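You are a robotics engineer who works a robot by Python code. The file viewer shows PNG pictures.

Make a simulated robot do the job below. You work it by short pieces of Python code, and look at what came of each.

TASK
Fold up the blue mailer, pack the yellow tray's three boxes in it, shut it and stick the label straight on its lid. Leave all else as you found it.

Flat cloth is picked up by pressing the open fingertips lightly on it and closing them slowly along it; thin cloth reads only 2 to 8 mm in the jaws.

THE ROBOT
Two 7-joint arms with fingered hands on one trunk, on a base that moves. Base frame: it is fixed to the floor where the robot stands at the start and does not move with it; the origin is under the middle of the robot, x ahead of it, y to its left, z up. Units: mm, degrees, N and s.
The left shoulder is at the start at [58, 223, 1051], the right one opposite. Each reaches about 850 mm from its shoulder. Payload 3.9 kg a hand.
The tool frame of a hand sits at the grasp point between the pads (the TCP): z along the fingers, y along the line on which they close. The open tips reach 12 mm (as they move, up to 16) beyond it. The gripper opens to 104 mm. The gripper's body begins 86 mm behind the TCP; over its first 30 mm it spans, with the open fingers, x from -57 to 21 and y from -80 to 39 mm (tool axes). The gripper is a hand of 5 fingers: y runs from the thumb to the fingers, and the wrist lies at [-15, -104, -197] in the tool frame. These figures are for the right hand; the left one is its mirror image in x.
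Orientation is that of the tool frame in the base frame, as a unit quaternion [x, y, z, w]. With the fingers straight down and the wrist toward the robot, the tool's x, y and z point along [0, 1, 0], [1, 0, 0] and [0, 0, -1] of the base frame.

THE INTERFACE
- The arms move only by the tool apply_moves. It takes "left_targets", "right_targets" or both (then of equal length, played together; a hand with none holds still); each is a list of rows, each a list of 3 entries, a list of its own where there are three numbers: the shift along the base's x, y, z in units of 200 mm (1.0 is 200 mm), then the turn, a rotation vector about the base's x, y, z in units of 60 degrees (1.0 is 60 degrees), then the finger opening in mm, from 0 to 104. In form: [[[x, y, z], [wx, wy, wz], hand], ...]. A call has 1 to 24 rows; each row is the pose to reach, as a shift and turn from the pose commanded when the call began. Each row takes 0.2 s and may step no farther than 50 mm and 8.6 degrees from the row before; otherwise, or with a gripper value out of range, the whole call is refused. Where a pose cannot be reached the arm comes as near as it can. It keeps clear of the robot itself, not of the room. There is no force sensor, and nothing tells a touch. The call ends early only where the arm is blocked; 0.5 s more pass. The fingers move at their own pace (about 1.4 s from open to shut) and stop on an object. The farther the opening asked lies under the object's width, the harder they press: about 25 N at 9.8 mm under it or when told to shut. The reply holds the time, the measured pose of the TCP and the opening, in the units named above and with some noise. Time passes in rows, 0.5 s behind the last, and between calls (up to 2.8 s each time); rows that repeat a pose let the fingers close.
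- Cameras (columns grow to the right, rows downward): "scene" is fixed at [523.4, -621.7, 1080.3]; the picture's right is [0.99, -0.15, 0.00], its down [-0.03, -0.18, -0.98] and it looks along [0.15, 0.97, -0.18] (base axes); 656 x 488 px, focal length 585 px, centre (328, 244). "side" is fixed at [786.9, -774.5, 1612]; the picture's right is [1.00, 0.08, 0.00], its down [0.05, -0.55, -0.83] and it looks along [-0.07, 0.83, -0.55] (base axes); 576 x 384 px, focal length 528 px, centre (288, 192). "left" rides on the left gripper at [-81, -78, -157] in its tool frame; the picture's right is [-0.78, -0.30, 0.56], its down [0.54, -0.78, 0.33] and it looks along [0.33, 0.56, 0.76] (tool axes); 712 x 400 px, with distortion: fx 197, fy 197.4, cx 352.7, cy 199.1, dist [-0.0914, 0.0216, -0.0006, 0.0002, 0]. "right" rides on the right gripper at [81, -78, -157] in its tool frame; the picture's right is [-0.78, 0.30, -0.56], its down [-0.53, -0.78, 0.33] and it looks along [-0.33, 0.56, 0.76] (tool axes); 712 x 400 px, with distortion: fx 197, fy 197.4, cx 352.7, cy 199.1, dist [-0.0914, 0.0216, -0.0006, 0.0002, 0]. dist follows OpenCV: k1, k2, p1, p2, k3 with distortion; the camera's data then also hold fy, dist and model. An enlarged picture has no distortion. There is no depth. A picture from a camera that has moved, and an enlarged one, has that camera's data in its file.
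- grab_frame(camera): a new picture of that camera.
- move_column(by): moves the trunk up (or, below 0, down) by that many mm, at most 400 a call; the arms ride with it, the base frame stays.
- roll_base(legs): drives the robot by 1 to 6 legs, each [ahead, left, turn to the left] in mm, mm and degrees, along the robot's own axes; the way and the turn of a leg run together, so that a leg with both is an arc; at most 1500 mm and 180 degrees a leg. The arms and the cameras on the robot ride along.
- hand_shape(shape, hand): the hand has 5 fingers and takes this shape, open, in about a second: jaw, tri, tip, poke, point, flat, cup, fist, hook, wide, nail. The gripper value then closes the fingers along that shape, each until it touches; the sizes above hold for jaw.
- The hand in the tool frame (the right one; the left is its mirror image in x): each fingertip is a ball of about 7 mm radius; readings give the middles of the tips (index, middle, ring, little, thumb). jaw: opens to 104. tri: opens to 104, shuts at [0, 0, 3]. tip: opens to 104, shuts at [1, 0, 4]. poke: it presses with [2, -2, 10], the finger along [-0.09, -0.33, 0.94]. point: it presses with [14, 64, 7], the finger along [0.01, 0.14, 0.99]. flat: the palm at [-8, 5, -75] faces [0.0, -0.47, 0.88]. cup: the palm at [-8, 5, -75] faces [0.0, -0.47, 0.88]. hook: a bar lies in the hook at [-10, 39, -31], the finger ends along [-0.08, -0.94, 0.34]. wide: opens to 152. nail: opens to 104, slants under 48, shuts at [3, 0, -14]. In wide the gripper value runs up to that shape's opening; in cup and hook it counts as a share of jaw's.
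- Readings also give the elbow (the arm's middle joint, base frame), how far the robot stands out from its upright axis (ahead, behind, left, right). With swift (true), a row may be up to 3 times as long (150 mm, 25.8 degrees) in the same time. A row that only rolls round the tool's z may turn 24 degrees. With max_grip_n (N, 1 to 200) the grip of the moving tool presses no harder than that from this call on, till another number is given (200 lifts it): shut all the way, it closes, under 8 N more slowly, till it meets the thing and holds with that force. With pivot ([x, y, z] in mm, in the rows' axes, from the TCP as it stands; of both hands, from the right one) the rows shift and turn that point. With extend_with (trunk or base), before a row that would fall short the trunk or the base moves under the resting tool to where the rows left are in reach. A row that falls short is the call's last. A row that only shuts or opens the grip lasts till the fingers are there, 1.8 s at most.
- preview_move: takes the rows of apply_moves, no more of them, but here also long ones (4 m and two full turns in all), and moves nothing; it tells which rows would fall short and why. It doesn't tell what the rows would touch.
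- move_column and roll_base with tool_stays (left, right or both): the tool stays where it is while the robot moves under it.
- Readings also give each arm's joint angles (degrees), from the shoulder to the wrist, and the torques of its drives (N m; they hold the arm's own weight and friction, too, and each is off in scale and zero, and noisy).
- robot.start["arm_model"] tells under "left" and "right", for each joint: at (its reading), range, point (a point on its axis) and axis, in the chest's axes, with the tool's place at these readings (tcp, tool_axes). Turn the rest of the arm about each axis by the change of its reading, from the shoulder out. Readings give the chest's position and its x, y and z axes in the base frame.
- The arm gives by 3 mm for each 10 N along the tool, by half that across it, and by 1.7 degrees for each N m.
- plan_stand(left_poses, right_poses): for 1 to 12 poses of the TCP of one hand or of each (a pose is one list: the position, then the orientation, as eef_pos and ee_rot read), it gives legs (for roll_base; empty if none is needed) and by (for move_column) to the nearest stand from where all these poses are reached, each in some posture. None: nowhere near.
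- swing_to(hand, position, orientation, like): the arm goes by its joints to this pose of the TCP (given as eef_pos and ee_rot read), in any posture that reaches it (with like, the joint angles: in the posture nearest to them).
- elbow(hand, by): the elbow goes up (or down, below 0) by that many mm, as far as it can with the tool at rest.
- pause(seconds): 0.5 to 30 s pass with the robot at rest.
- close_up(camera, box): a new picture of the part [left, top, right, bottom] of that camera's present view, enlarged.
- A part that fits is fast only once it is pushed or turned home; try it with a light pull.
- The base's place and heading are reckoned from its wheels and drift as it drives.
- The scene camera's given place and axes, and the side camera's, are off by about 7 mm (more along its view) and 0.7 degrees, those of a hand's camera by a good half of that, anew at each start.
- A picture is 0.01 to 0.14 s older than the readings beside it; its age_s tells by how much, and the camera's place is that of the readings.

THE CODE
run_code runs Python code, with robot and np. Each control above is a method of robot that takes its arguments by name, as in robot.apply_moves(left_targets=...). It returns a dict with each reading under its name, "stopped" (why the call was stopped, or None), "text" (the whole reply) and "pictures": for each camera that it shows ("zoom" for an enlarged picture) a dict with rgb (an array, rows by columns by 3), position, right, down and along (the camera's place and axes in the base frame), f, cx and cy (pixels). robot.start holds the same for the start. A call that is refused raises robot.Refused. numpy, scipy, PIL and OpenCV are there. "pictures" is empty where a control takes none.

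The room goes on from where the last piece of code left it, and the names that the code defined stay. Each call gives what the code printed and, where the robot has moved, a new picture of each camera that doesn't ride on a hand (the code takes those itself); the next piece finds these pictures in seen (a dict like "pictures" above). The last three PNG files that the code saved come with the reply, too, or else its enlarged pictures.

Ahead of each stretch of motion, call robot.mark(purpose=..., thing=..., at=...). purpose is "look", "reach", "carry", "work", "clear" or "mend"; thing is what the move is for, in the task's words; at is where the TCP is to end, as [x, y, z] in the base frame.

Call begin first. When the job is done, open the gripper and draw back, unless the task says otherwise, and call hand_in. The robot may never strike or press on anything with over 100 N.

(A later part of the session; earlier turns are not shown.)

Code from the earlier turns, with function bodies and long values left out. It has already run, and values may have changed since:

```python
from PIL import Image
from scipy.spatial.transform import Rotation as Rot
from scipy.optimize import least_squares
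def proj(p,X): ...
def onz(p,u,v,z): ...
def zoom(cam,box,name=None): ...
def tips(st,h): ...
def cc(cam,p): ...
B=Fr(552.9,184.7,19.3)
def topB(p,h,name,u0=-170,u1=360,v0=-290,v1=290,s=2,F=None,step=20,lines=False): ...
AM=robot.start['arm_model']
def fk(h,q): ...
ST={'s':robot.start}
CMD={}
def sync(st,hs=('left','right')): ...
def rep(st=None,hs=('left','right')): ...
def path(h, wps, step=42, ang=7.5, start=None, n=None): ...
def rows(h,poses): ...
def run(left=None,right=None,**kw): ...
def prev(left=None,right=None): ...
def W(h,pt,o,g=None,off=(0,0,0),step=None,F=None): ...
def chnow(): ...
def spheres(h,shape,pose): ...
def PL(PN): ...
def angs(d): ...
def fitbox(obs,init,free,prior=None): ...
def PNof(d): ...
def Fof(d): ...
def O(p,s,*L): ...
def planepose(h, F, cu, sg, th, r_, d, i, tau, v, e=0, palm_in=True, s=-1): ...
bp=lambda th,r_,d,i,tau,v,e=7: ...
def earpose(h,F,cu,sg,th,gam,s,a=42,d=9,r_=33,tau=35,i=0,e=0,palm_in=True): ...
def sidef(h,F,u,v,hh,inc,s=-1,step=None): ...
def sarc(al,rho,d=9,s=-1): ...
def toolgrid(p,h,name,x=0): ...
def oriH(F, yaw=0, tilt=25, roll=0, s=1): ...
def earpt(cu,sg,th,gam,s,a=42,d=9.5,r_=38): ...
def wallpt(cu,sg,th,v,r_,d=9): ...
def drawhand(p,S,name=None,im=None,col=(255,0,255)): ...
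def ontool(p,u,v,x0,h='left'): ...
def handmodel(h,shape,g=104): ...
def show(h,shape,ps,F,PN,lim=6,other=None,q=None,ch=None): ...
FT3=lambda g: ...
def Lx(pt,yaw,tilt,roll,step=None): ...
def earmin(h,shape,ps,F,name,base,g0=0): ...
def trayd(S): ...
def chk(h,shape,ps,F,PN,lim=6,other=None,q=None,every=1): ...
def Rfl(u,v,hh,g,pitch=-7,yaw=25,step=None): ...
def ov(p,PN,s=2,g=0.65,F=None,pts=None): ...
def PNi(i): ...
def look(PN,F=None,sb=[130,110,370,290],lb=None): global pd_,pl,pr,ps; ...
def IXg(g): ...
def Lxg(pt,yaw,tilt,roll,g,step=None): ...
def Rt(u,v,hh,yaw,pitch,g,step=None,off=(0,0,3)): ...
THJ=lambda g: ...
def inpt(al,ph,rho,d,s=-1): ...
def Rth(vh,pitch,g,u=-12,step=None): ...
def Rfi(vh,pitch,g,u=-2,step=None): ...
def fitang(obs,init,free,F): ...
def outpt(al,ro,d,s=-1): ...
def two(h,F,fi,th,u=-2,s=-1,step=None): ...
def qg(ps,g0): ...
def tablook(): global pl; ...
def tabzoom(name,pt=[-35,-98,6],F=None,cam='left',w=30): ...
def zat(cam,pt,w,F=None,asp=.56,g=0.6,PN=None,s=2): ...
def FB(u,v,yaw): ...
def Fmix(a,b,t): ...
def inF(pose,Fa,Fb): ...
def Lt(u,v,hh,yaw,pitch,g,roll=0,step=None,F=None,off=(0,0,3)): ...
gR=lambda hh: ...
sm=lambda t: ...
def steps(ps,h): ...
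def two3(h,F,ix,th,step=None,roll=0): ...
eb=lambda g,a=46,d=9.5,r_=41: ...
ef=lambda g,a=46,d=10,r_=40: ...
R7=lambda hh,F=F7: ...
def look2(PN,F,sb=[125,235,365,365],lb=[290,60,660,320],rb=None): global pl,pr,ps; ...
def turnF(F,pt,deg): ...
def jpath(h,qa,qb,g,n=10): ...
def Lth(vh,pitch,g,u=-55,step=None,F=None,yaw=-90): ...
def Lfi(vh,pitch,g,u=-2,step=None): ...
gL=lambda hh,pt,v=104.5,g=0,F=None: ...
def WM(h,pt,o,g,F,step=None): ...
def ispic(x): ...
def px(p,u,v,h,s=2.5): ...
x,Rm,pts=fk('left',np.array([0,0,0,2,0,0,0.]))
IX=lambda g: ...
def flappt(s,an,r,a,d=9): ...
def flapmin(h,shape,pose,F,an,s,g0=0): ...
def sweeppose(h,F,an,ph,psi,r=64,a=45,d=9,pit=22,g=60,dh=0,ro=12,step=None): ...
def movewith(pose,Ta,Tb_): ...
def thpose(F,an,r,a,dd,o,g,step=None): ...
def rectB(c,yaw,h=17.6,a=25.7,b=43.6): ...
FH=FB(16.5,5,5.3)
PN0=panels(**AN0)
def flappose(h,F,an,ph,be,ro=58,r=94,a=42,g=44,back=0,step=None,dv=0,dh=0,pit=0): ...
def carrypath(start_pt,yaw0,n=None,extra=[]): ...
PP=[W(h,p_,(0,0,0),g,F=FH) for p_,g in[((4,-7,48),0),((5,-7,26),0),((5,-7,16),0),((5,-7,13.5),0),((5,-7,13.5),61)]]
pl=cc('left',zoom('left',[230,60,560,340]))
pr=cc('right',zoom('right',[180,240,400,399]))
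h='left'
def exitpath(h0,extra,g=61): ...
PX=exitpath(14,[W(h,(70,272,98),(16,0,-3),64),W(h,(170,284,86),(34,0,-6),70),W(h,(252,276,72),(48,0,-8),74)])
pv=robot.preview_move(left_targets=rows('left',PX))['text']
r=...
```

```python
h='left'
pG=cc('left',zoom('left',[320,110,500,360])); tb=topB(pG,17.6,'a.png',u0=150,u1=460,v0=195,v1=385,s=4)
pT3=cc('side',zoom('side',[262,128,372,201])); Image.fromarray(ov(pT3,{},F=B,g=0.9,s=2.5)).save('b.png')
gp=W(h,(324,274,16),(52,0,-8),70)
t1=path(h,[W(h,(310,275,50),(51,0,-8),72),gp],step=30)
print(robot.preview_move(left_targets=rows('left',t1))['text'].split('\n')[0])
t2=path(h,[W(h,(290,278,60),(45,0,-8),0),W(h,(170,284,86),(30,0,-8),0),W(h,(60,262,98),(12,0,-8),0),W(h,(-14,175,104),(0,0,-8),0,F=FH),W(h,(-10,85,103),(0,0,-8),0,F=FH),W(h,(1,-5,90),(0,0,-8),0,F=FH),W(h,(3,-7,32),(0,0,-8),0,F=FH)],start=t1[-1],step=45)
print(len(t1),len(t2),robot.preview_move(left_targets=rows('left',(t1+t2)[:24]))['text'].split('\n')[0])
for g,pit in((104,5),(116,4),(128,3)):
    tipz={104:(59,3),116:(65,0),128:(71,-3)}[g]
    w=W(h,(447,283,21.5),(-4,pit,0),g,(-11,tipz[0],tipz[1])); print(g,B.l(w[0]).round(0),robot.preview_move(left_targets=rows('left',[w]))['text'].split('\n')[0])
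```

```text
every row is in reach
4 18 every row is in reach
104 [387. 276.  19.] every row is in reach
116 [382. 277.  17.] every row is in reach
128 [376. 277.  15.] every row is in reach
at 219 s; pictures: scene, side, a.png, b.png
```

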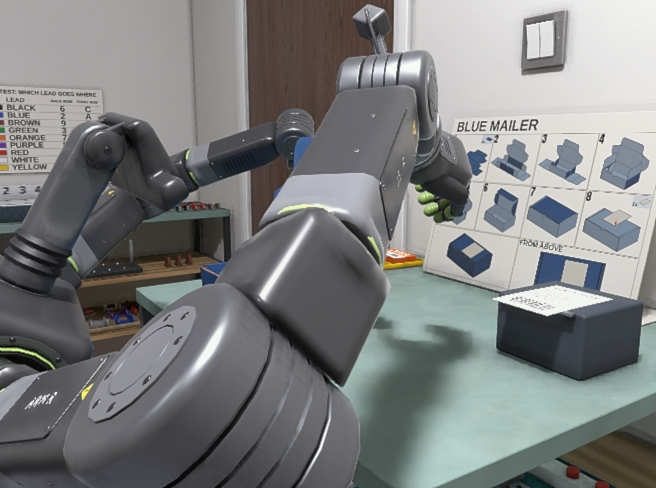

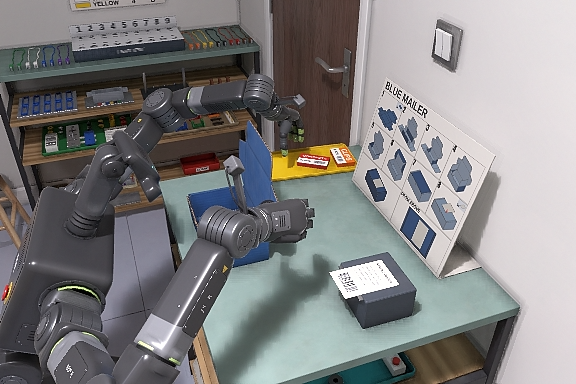

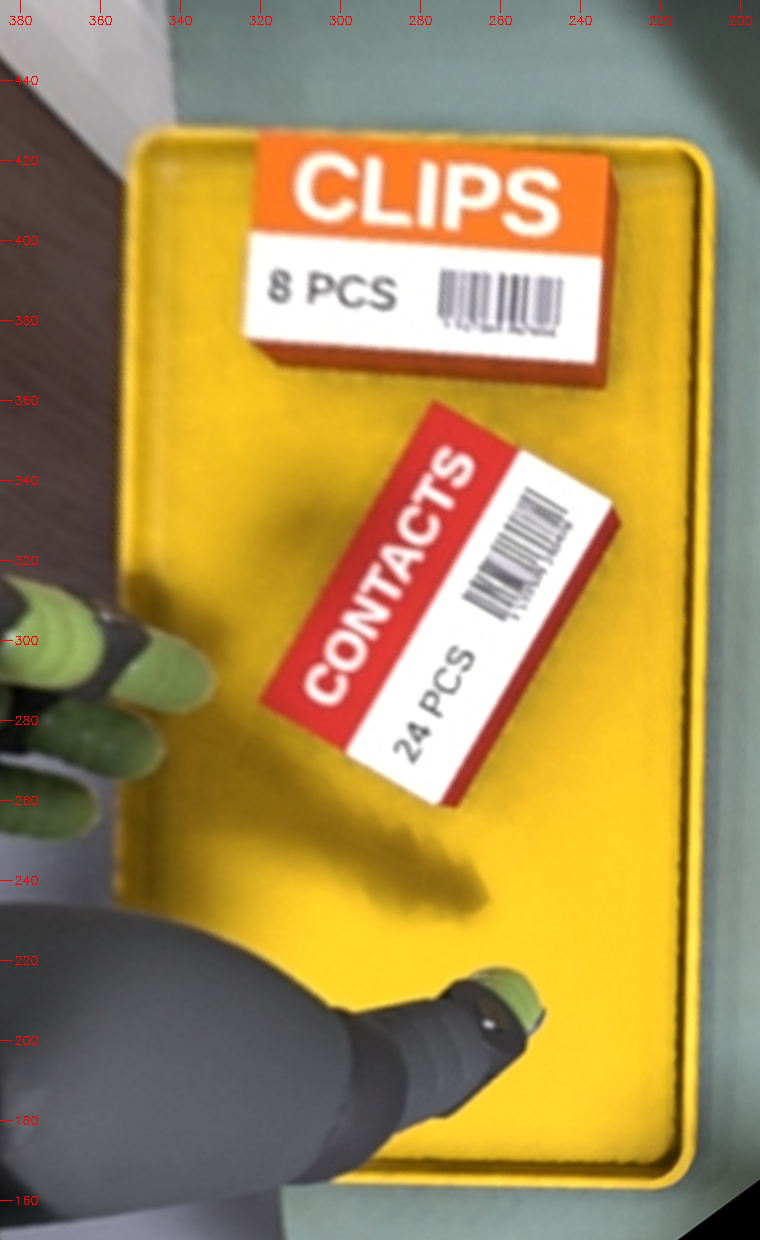

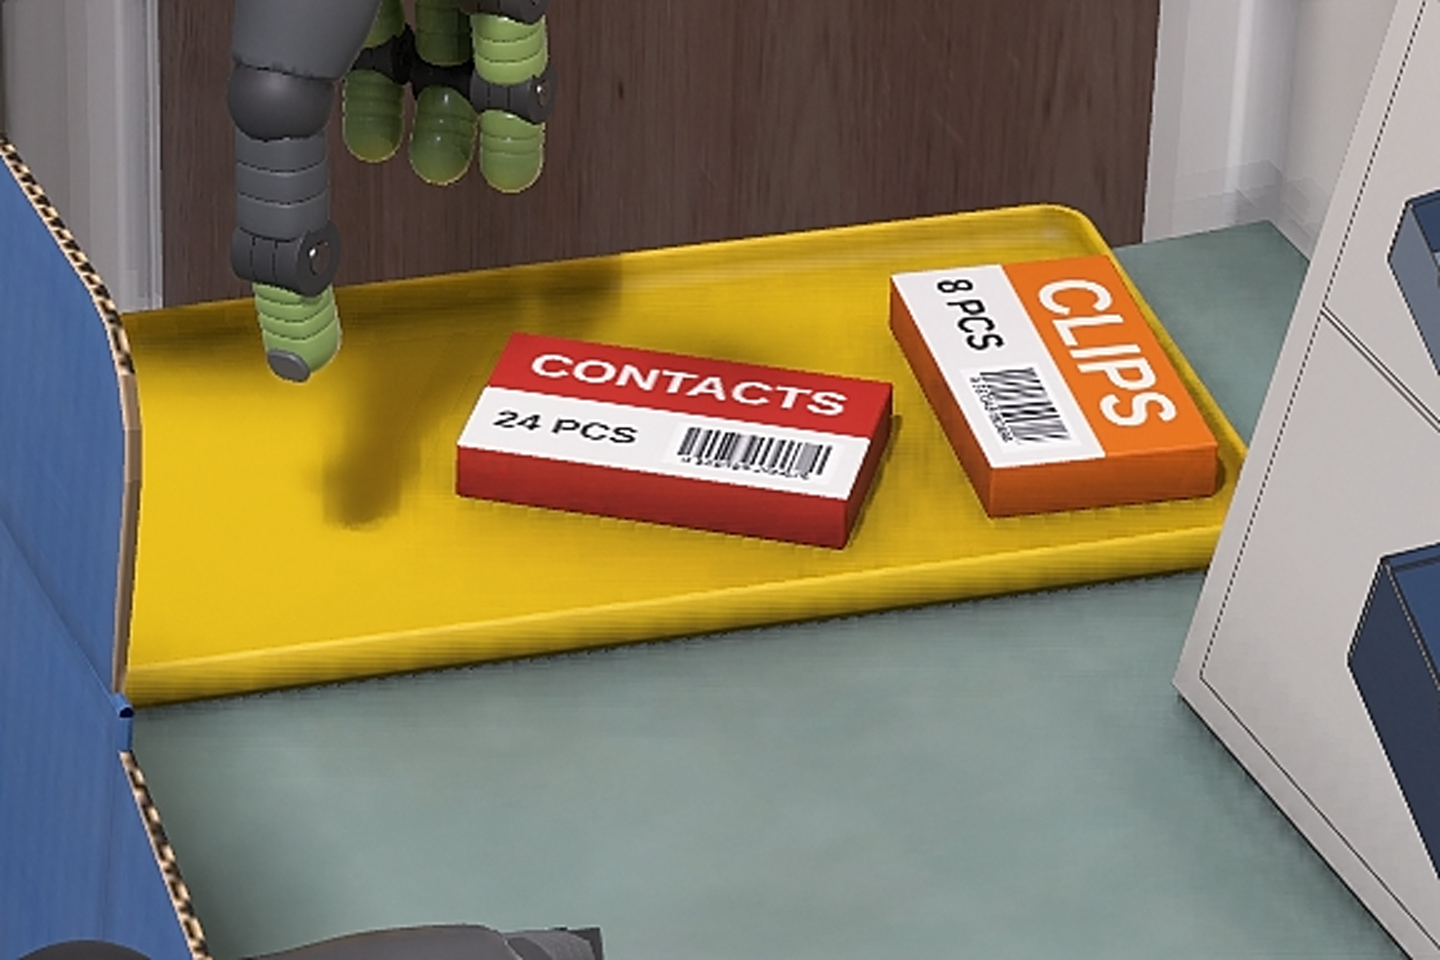

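```python
tp=tips(ST['s'],'left'); print(B.l(tp).round(1).tolist())
Image.fromarray(ov(pT3,{},F=B,g=0.9,s=2.5,pts=tp)[:450,100:800]).resize((1400,900),Image.BICUBIC).save('a.png')
pz=cc('left',zoom('left',[290,160,410,320])); Image.fromarray(ov(pz,{},F=B,g=0.8,s=2,pts=tp)).save('b.png')
K={'red':[(513,334),(457,446),(845,499),(893,383)],'orange':[(892,275),(991,467),(1217,444),(1108,255)]}
for k,v in K.items():
    Q=np.array([px(pT3,*x,17.6) for x in v]); print(k,Q.mean(0).round(1))
```

```text
[[283.2, 304.0, 70.7], [269.5, 315.7, 68.1], [256.6, 327.3, 69.7], [244.8, 338.6, 80.9], [220.2, 242.4, 69.9]]
red [315.5 277.1  17.6]
orange [404.7 280.   17.6]
at 219 s; pictures: a.png, b.png
```

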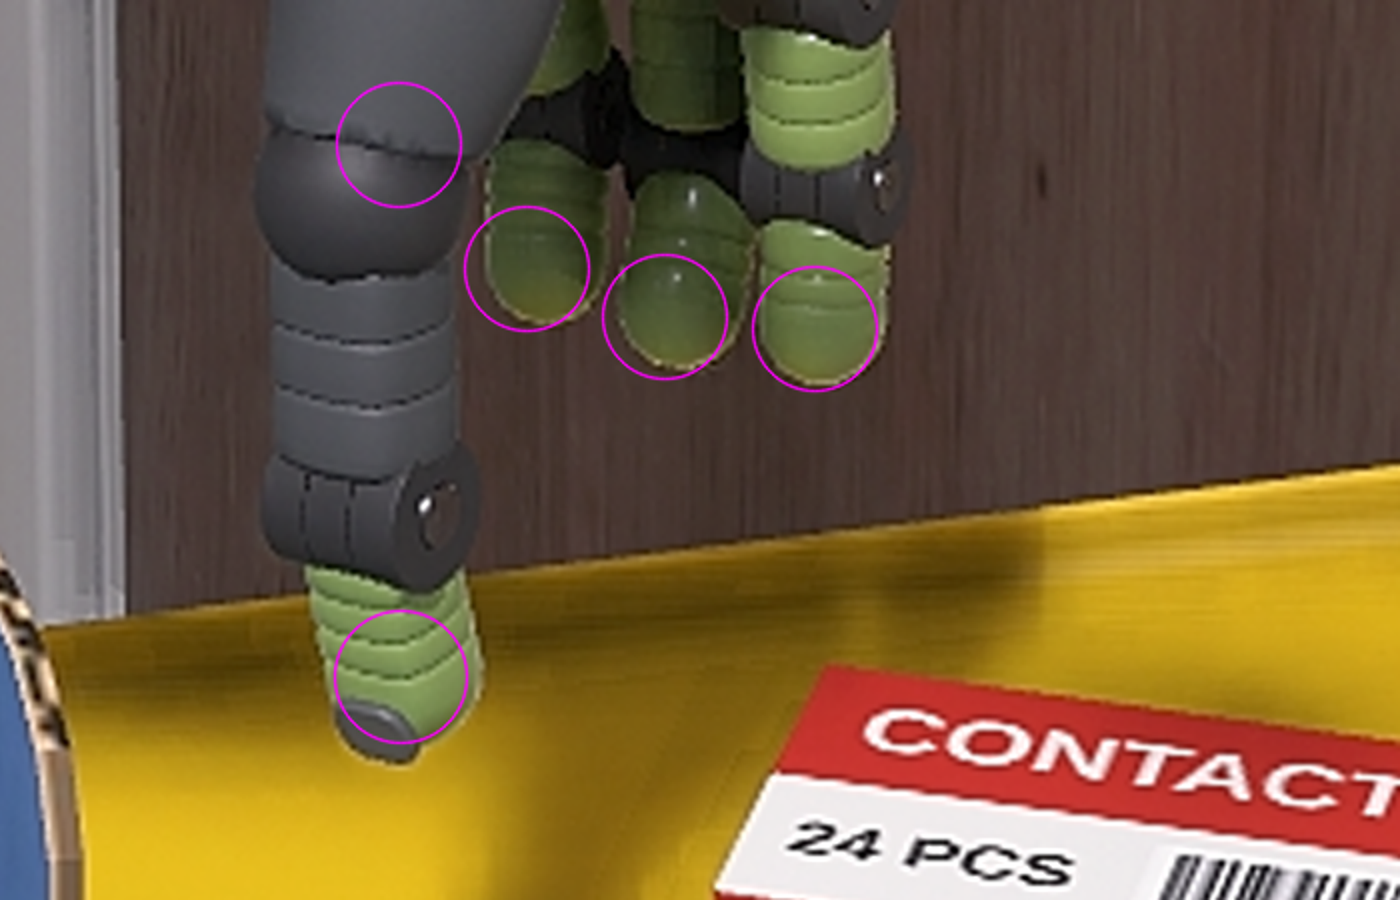

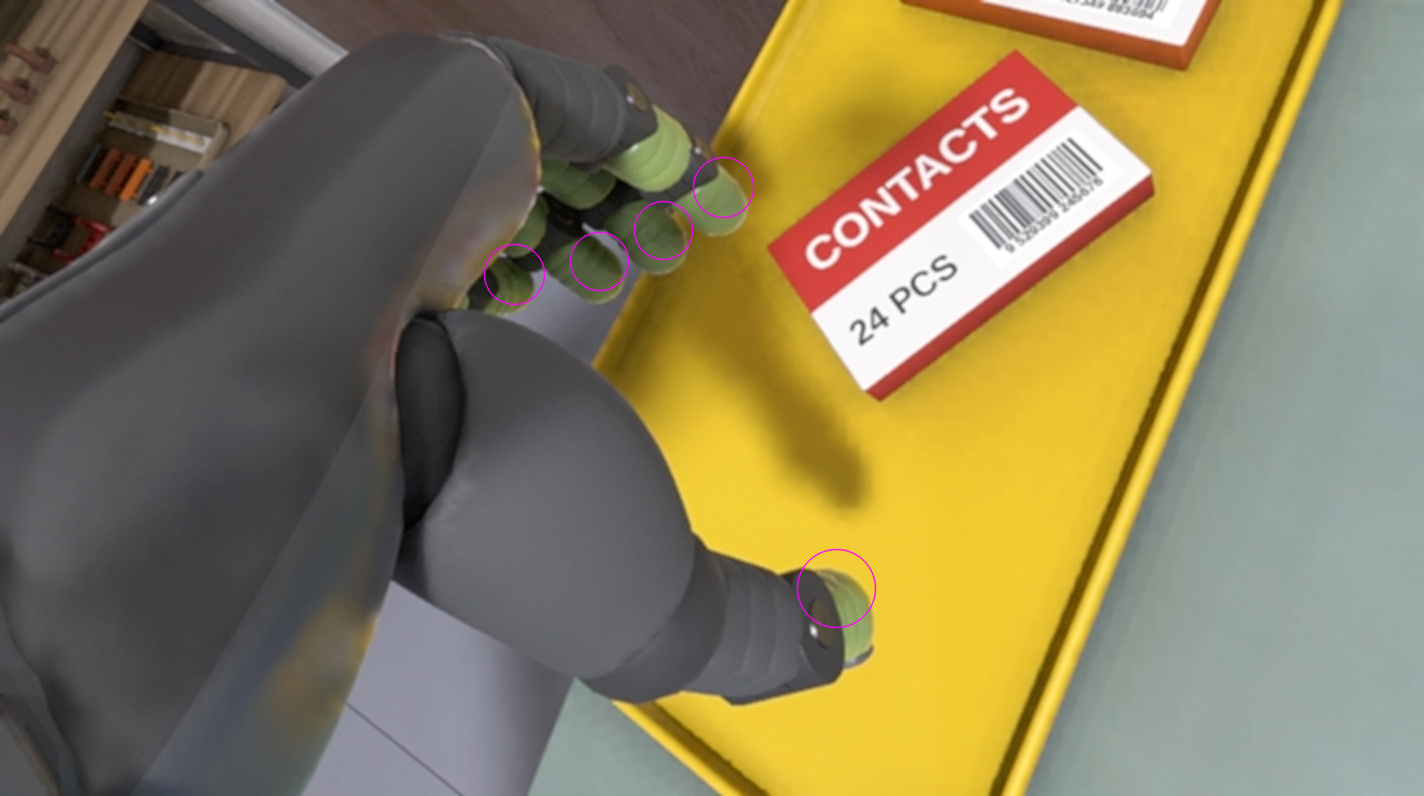

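```python
h='left'
FR_=FB(314.5,277.5,60.3)
def gpose(hh,g,du=0): return W(h,(du,0,hh),(-6,0,-4),g,(-8,0,0),F=FR_)
t1=qg(path(h,[W(h,(300,274,58),(51,0,-6),72),gpose(36,70)+(20,),gpose(15,70)+(12,)],step=30),74)
t1+=[(t1[-1][0],t1[-1][1],0.)]
print(steps(t1,h)); print([B.l(p_[0]).round(0).tolist() for p_ in t1]); print(FR_.l(spheres(h,'wide',t1[-2])['index'][-1,:3]).round(0),FR_.l(spheres(h,'wide',t1[-2])['ring'][-1,:3]).round(0),FR_.l(spheres(h,'wide',t1[-2])['thumb'][-1,:3]).round(0))
robot.mark(purpose='reach',thing='red box in the yellow tray',at=t1[-1][0].round(0).tolist())
r=run(left=t1,max_grip_n=8); print(FR_.l(tips(r,'left')).round(1).tolist()); rep(r,['right'])
pl=cc('left',zoom('left',[260,130,460,330])); Image.fromarray(ov(pl,{},F=FH,g=0.9)).save('a.png')
pT4=cc('side',zoom('side',[262,128,372,201])); Image.fromarray(ov(pT4,{},F=B,g=0.9,s=2.5)).save('b.png')
```

```text
(np.float64(28.849284574186388), np.float64(2.056677678279498))
[[277.0, 275.0, 67.0], [298.0, 274.0, 59.0], [314.0, 273.0, 48.0], [321.0, 273.0, 36.0], [321.0, 273.0, 25.0], [321.0, 273.0, 16.0], [321.0, 273.0, 16.0]]
[ 41. -19.  13.] [44. 15. 13.] [-44.  -4.  14.]
rows 7
left tcp [322.6 272.9  17.1] err [1.6 0.1 1.5] rot [ 0.2 -0.3 -0.2] grip 52.8 q [144, 22, -100, 49, 71, -92, 78] elb [-36. 321. 138.]
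[[29.3, -19.3, 13.4], [31.2, -1.6, 12.1], [26.3, 15.6, 13.8], [48.1, 29.0, 25.8], [-38.5, -5.5, 14.0]]
right tcp [ 100.3 -179.6  197.8] err [ 0.1 -0.3 -0.5] rot [ 0.1  0.1 -0. ] grip 44.6 q [170, 64, -100, 103, 118, -54, 73] elb [-224. -513.  135.]
at 222 s; pictures: scene, side, a.png, b.png
```

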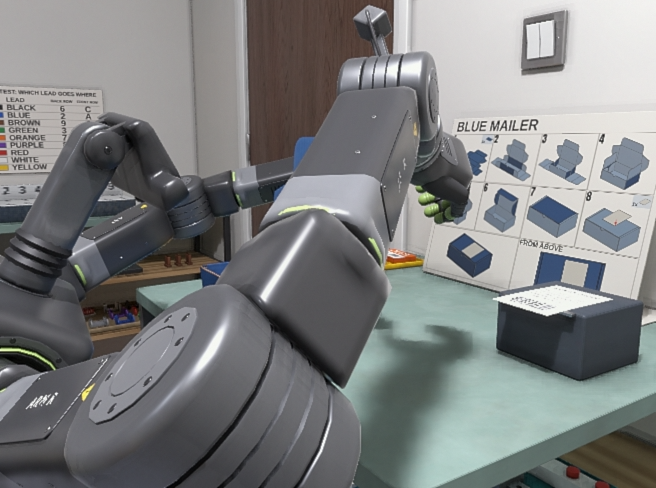

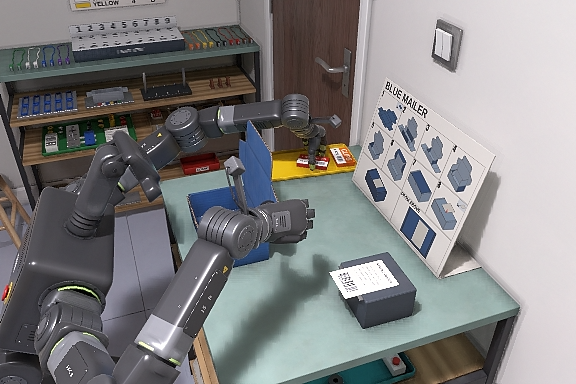

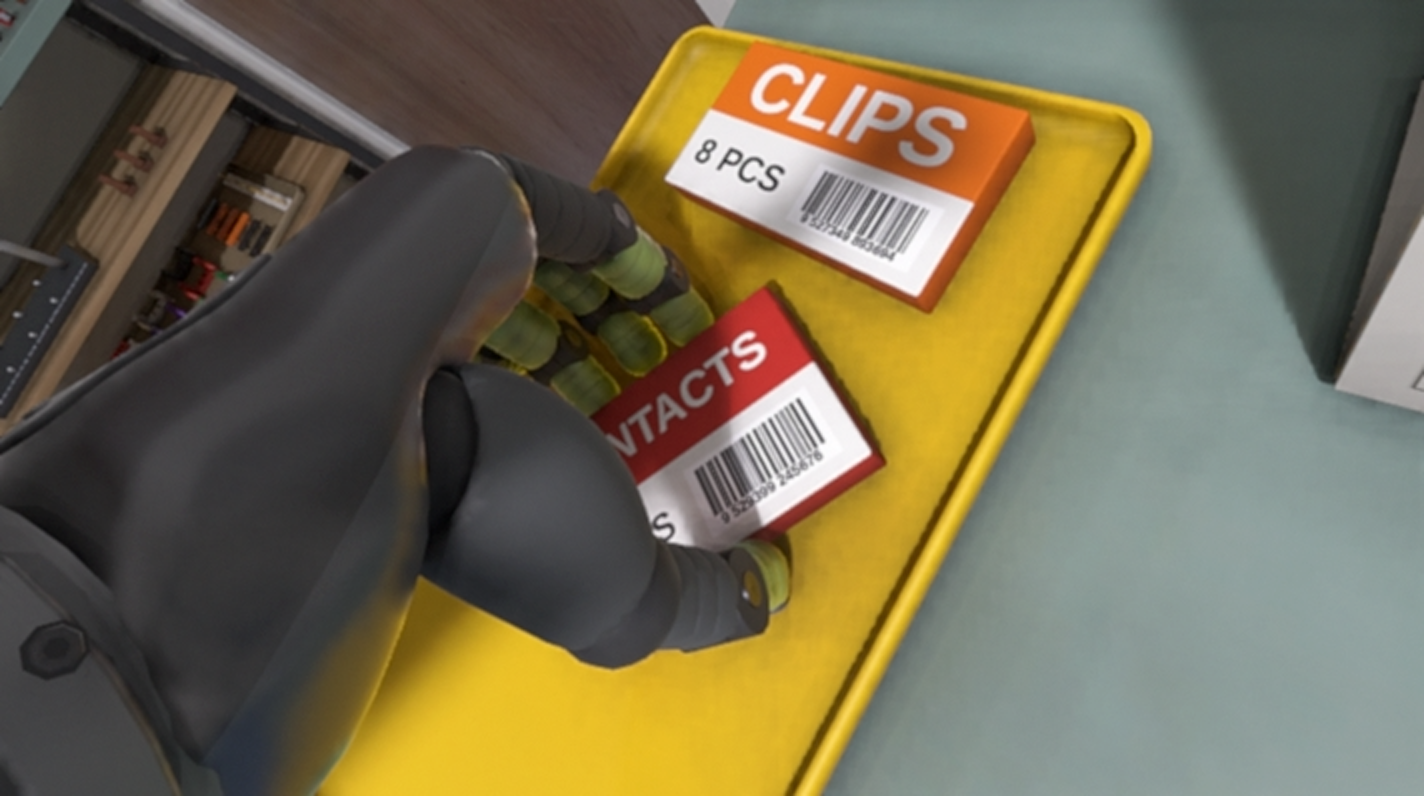

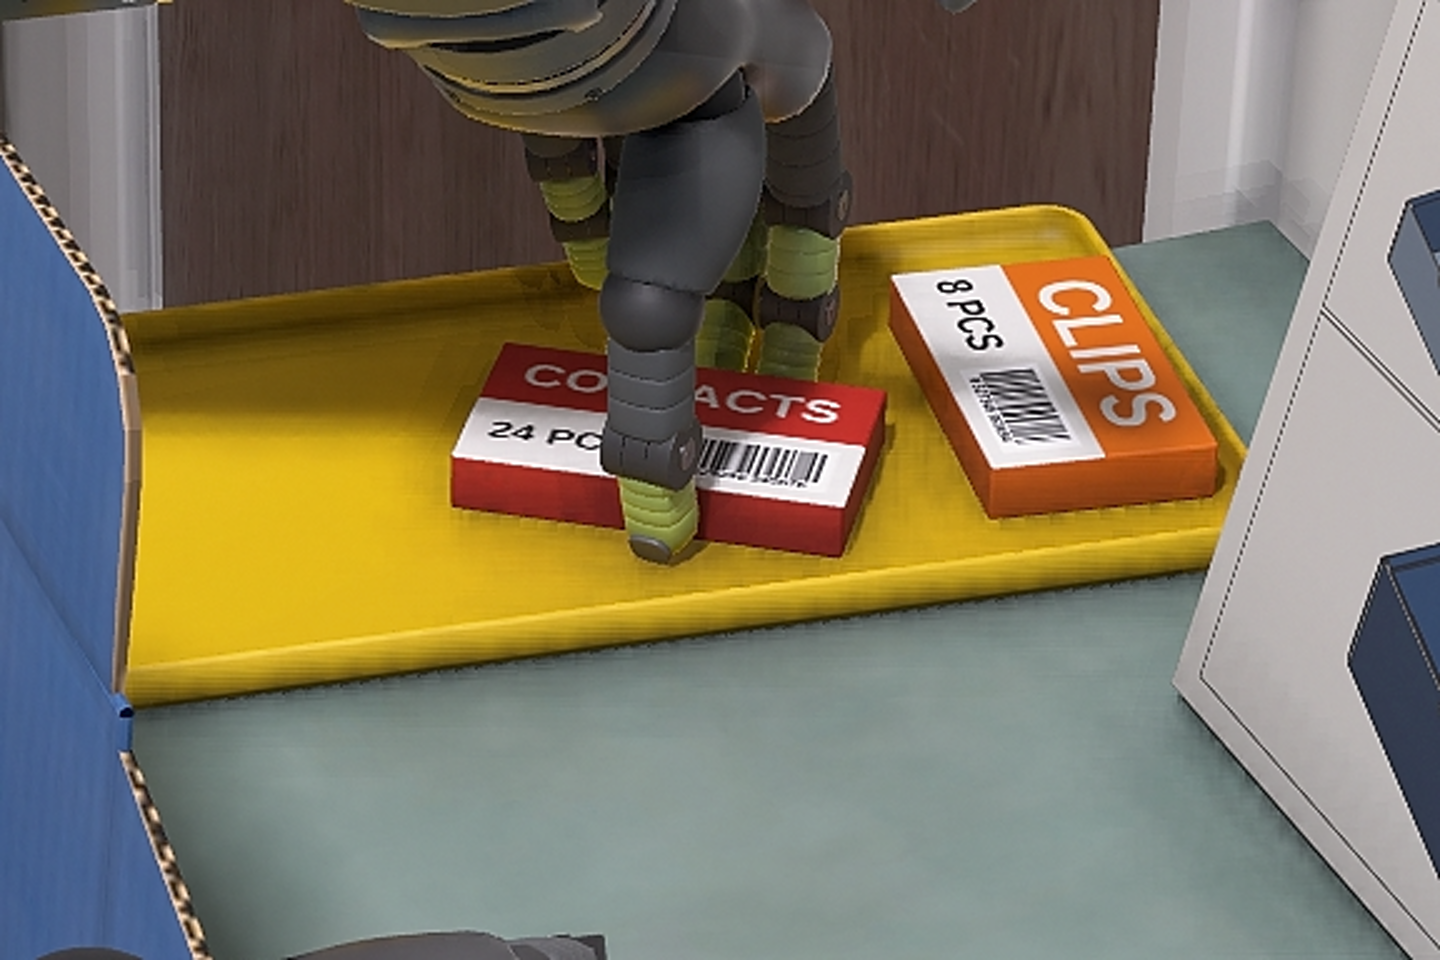

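```python
h='left'
def iksw(h,pose,sw,q0,ch=None):
    p,Rc=ch or chnow(); Pc=Rc.T@(pose[0]-p); Rt=Rc.T@pose[1]; rg=np.array(AM[h]['range']); s=1 if h=='left' else -1
    def swv(P):
        S_,E_,W_=[B.l(p+Rc@P[i]) for i in(1,3,5)]; a=(W_-S_)/np.linalg.norm(W_-S_); dn=np.array([0,0,-1.])+a*a[2]; dn/=np.linalg.norm(dn); o_=s*np.cross(a,dn); e=E_-S_
        return np.degrees(np.arctan2(e@o_,e@dn)),E_
    def res(q):
        t,Rm,P=fk(h,q); return np.r_[t-Pc,Rot.from_matrix(Rm@Rt.T).as_rotvec()*300,(swv(P)[0]-sw)*0.05]
    r_=least_squares(res,np.clip(q0,rg[:,0]+1,rg[:,1]-1),bounds=(rg[:,0],rg[:,1]),max_nfev=80)
    a,E_=swv(fk(h,r_.x)[2]); return r_.x,np.linalg.norm(r_.fun[:6]),a,E_
def swnow(h):
    q=np.array(ST['s'][h+'_joint angles']); p,Rc=chnow(); P=fk(h,q)[2]; S_,E_,W_=[B.l(p+Rc@P[i]) for i in(1,3,5)]; s=1 if h=='left' else -1
    a=(W_-S_)/np.linalg.norm(W_-S_); dn=np.array([0,0,-1.])+a*a[2]; dn/=np.linalg.norm(dn); return np.degrees(np.arctan2((E_-S_)@(s*np.cross(a,dn)),(E_-S_)@dn))
print(swnow('left'),swnow('right'))
o2=(-7,0,-4)
t2=path(h,[W(h,(320,273,38),(54,0,-4),0,step=16),W(h,(275,278,70),(46,0,-4),0),W(h,(170,284,90),(28,0,-4),0),W(h,(60,262,98),(8,0,-4),0),W(h,(-14,175,102),o2,0,F=FH),W(h,(-10,85,101),o2,0,F=FH),W(h,(1,0,93),o2,0,F=FH),W(h,(4,-7,66),o2,0,F=FH,step=28)],step=40)
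q=np.array(ST['s']['left_joint angles'])
for i,p_ in enumerate(t2):
    q,e,a,E_=iksw(h,p_,swnow(h),q); print(i,q.round(0),round(e,1),round(a),E_.round(0))
chk(h,'wide',[(p_[0],p_[1],54.) for p_ in t2[-5:]],FH,PN0,12); prev(left=t2)
```

```text
100.28217464607577 80.17476301905633
0 [ 144.   21. -100.   46.   72.  -93.   76.] 0.0 100 [-34. 314. 143.]
1 [ 147.   23. -101.   49.   74.  -93.   73.] 0.0 100 [-44. 326. 155.]
2 [ 153.   31. -102.   63.   78.  -94.   73.] 0.0 100 [-73. 367. 171.]
3 [ 158.   37. -105.   75.   82.  -93.   72.] 0.0 100 [-103.  400.  180.]
4 [ 164.   43. -108.   85.   86.  -91.   69.] 0.0 100 [-136.  429.  187.]
5 [ 170.   49. -110.   93.   90.  -89.   66.] 0.0 99 [-167.  452.  188.]
6 [ 170.   55. -104.  101.   92.  -92.   63.] 0.0 92 [-184.  474.  171.]
7 [170.  59. -98. 107.  95. -94.  60.] 0.0 87 [-198.  488.  157.]
8 [170.  61. -94. 112.  98. -95.  59.] 0.0 83 [-206.  495.  150.]
9 [170.  60. -89. 117. 102. -97.  63.] 0.0 83 [-205.  493.  153.]
10 [170.  57. -86. 120. 105. -97.  67.] 0.0 87 [-196.  482.  166.]
11 [170.  52. -85. 120. 106. -95.  71.] 0.0 94 [-181.  463.  185.]
12 [168.  45. -85. 118. 105. -94.  76.] 0.0 100 [-158.  434.  202.]
13 [162.  37. -78. 115. 101. -98.  81.] 0.0 100 [-118.  398.  202.]
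14 [ 157.   28.  -74.  111.   96. -101.   85.] 0.0 100 [-85. 353. 200.]
15 [ 155.   23.  -73.  108.   93. -102.   87.] 0.0 100 [-69. 325. 197.]
16 [ 152.   22.  -75.  111.   91. -100.   89.] 0.0 100 [-60. 323. 185.]
0  tcp [-13. 115. 102.] idx [ 21. 104.  98.] thb [-47. 119. 100.] q [ 155.   42.  -68.  118.   99. -105.   79.] 0.0 el [-115.  424.  168.] []
1  tcp [ -9.  75. 101.] idx [24. 64. 98.] thb [-44.  79.  99.] q [ 155.   35.  -70.  115.   98. -104.   82.] 0.0 el [-97. 391. 183.] []
2  tcp [-4. 28. 98.] idx [30. 18. 95.] thb [-39.  33.  96.] q [ 155.   27.  -72.  111.   95. -102.   85.] 0.0 el [-80. 351. 195.] []
3  tcp [ 1. -0. 93.] idx [ 35. -11.  90.] thb [-34.   4.  91.] q [ 155.   23.  -74.  108.   94. -101.   87.] 0.0 el [-71. 326. 199.] ['ring-lid:12']
4  tcp [ 4. -7. 66.] idx [ 38. -17.  63.] thb [-31.  -3.  64.] q [153.  22. -76. 111.  91. -99.  89.] 0.0 el [-63. 324. 188.] ['index-lid:11', 'middle-lid:9', 'ring-lid:7']
rows 17 every row is in reach
left fingertips at the last pose, as now bent (base frame): [[605.0, 192.0, 881.0], [600.0, 208.0, 880.0], [589.0, 223.0, 882.0], [602.0, 244.0, 894.0], [538.0, 177.0, 882.0]]
at 222 s; pictures: scene, side
```

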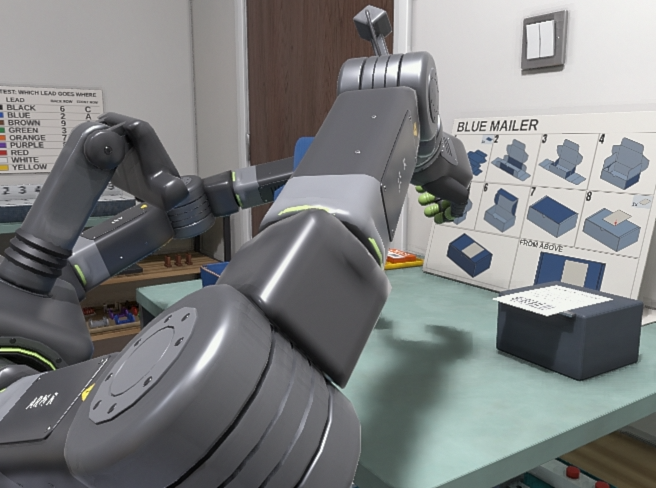

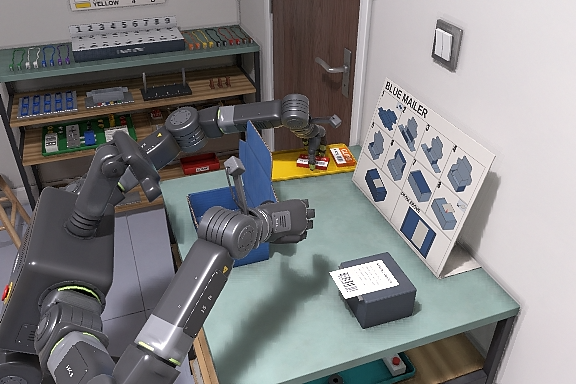

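```python
t2=path(h,[W(h,(320,273,38),(54,0,-4),0,step=16),W(h,(275,278,70),(46,0,-4),0),W(h,(170,284,90),(28,0,-4),0),W(h,(60,262,98),(8,0,-4),0),W(h,(-14,175,102),o2,0,F=FH),W(h,(-10,85,101),o2,0,F=FH),W(h,(0,0,93),o2,0,F=FH),W(h,(2,-7,66),o2,0,F=FH,step=28)],step=40)
robot.mark(purpose='carry',thing='red box into the blue mailer',at=FH.w([2,-7,32]).round(0).tolist())
r=run(left=t2); print(FH.l(tips(r,'left')).round(1).tolist()); rep(r,['right'])
pl=cc('left',zoom('left',[230,60,560,340])); Image.fromarray(ov(pl,PN0,F=FH,g=0.7)).save('a.png')
pr=cc('right',zoom('right',[160,220,400,399])); Image.fromarray(ov(pr,PN0,F=FH,g=0.7)).save('b.png')
```

```text
rows 17
left tcp [21.1 -3.4 66.6] err [ 1.9 -1.6  0.6] rot [-0.1 -0.  -0. ] grip 46.7 q [156, 22, -78, 110, 93, -97, 89] elb [-73. 325. 199.]
[[31.0, -18.7, 63.0], [30.3, -1.3, 61.2], [32.5, 15.8, 64.4], [52.4, 28.9, 75.0], [-32.5, -4.6, 63.6]]
right tcp [ 102.1 -181.6  196.9] err [ 2.  -2.3 -1.4] rot [ 0.1  0.1 -0. ] grip 44.6 q [170, 64, -99, 103, 118, -54, 73] elb [-223. -511.  134.]
at 226 s; pictures: scene, side, a.png, b.png
```

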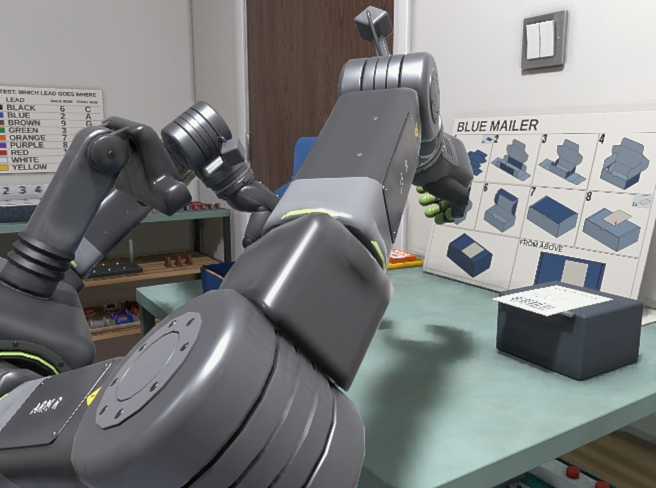

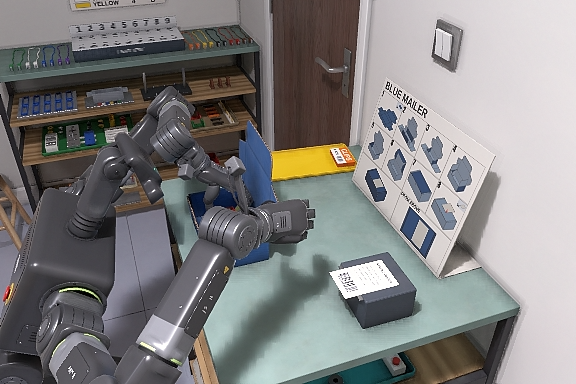

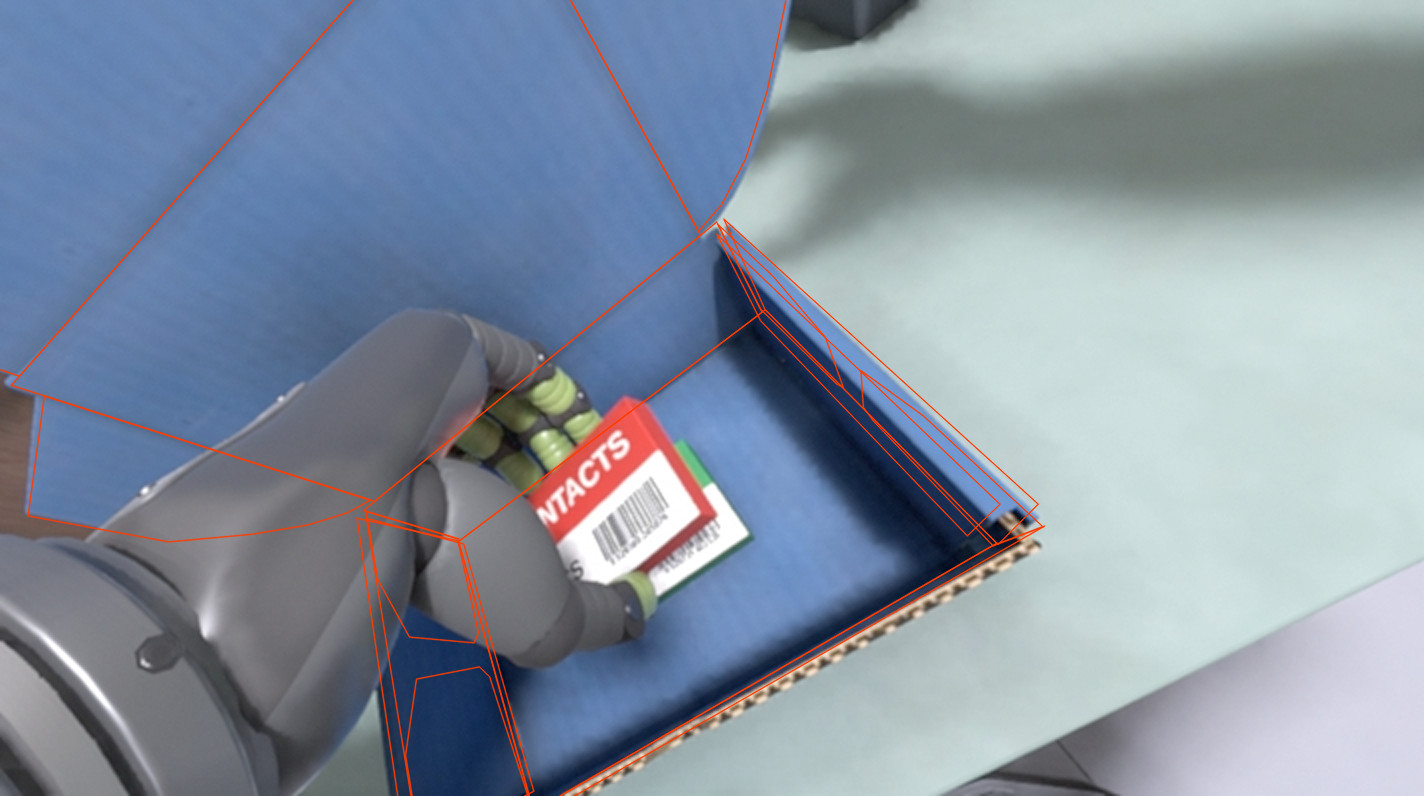

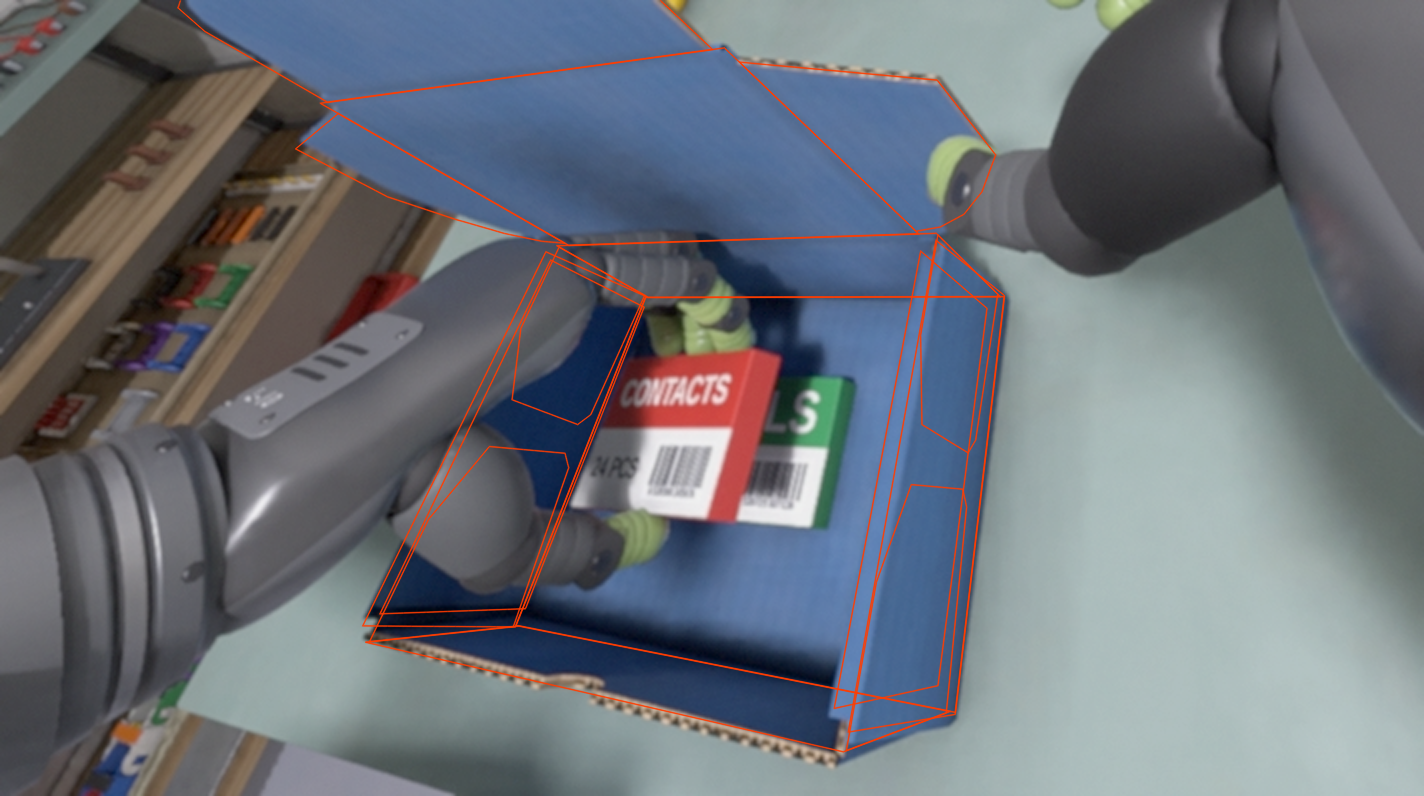

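```python
def fitsmall(obs,x0):
    def res(x):
        R_=Rot.from_euler('zyx',x[3:],degrees=True).as_matrix(); o_=[]
        for p,u,v,c in obs:
            X=FH.w(x[:3]+R_@np.array(c)); o_+=list((proj(p,X)-[u/2,v/2])*((X-p['position'])@p['along'])/p['f'])
        return np.array(o_)
    s=least_squares(res,x0); print(s.x.round(1),np.abs(s.fun).max().round(1)); R_=Rot.from_euler('zyx',s.x[3:],degrees=True).as_matrix()
    print('bottom corners',[(s.x[:3]+R_@[a,b,-15.6]).round(1).tolist() for a in(-25.7,25.7) for b in(-43.6,43.6)]); return s.x
obs=[(pl,623,397,(25.7,-43.6,0)),(pl,701,519,(-25.7,-43.6,0)),(pl,718,516,(-25.7,-43.6,-15.6)),(pl,641,399,(25.7,-43.6,-15.6)),(pr,752,350,(25.7,-43.6,0)),(pr,708,518,(-25.7,-43.6,0)),(pr,572,507,(-25.7,43.6,0)),(pr,780,356,(25.7,-43.6,-15.6)),(pr,735,521,(-25.7,-43.6,-15.6))]
x=fitsmall(obs,np.array([0,0,68,0,0,0.]))
print('green',[FH.l(onz(pr,u/2,v/2,820+17.6)).round(1).tolist() for u,v in[(843,377),(813,527)]],[FH.l(onz(pl,u/2,v/2,820+17.6)).round(1).tolist() for u,v in[(681,440),(748,537)]])
```

```text
[  0.4   6.   64.    0.3  -3.4 -13.5] 2.1
bottom corners [[-24.1, -40.5, 57.6], [-24.5, 44.3, 37.2], [27.2, -39.5, 60.5], [26.8, 45.3, 40.1]]
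green [[29.2, -42.7, 17.6], [-22.7, -44.6, 17.6]] [[27.0, -37.8, 17.6], [-24.8, -38.7, 17.6]]
at 226 s; pictures: none, as the robot has not moved
```

```python
h='left'
PP=[W(h,p_,(-7,0,ro),g,F=FH) for p_,ro,g in[((2,-7,52),1,0),((2,-8,40),5,0),((2,-8,34),6,0),((2,-8,32),6,0),((2,-8,32),6,61)]]
chk(h,'wide',[(p_[0],p_[1],max(p_[2],52)) for p_ in PP[2:]],FH,PN0,10,other=spheres('right','jaw',(*CMD['right'],44)))
pv=robot.preview_move(left_targets=rows('left',PP))['text']; print(pv[:200])
if 'every row' in pv:
    r=run(left=PP); print(FH.l(tips(r,'left')).round(1).tolist())
    pl=cc('left',zoom('left',[230,60,560,340])); Image.fromarray(ov(pl,{},F=FH,g=0.7)).save('a.png')
    pr=cc('right',zoom('right',[160,220,400,399])); Image.fromarray(ov(pr,{},F=FH,g=0.7)).save('b.png')
```

```text
0  tcp [ 2. -8. 34.] idx [ 35. -18.  30.] thb [-32.  -4.  32.] q [ 155.   17.  -82.  111.   91. -102.   89.] 0.0 el [-61. 295. 198.] ['ring-back:10', 'ring-lid:9']
1  tcp [ 2. -8. 32.] idx [ 35. -18.  28.] thb [-32.  -4.  30.] q [ 155.   17.  -82.  111.   91. -101.   89.] 0.0 el [-60. 295. 198.] ['ring-back:9', 'ring-lid:9']
2  tcp [ 2. -8. 32.] idx [ 39. -18.  28.] thb [-36.  -3.  30.] q [ 155.   17.  -82.  111.   91. -101.   89.] 0.0 el [-60. 295. 198.] ['index-back:10', 'index-lid:10', 'middle-back:8', 'middle-lid:8', 'ring-back:7', 'ring-lid:6']
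every row is in reach
left fingertips at the last pose, as now bent (base frame): [[601.0, 190.0, 846.0], [594.0, 206.0, 848.0], [588.0, 221.0, 854.0], [601.0, 240.0, 867.0], [539.0, 177.0, 848.0]]
rows 5
left tcp [20.9 -3.1 31.6] err [ 1.6 -0.3 -0.4] rot [-0. -0. -0.] grip 60.2 q [156, 17, -83, 110, 92, -100, 89] elb [-65. 293. 206.]
[[39.7, -18.2, 27.0], [41.3, -2.2, 28.9], [45.0, 13.9, 34.8], [49.4, 27.5, 48.5], [-35.7, -3.4, 28.6]]
at 228 s; pictures: scene, side, a.png, b.png
```

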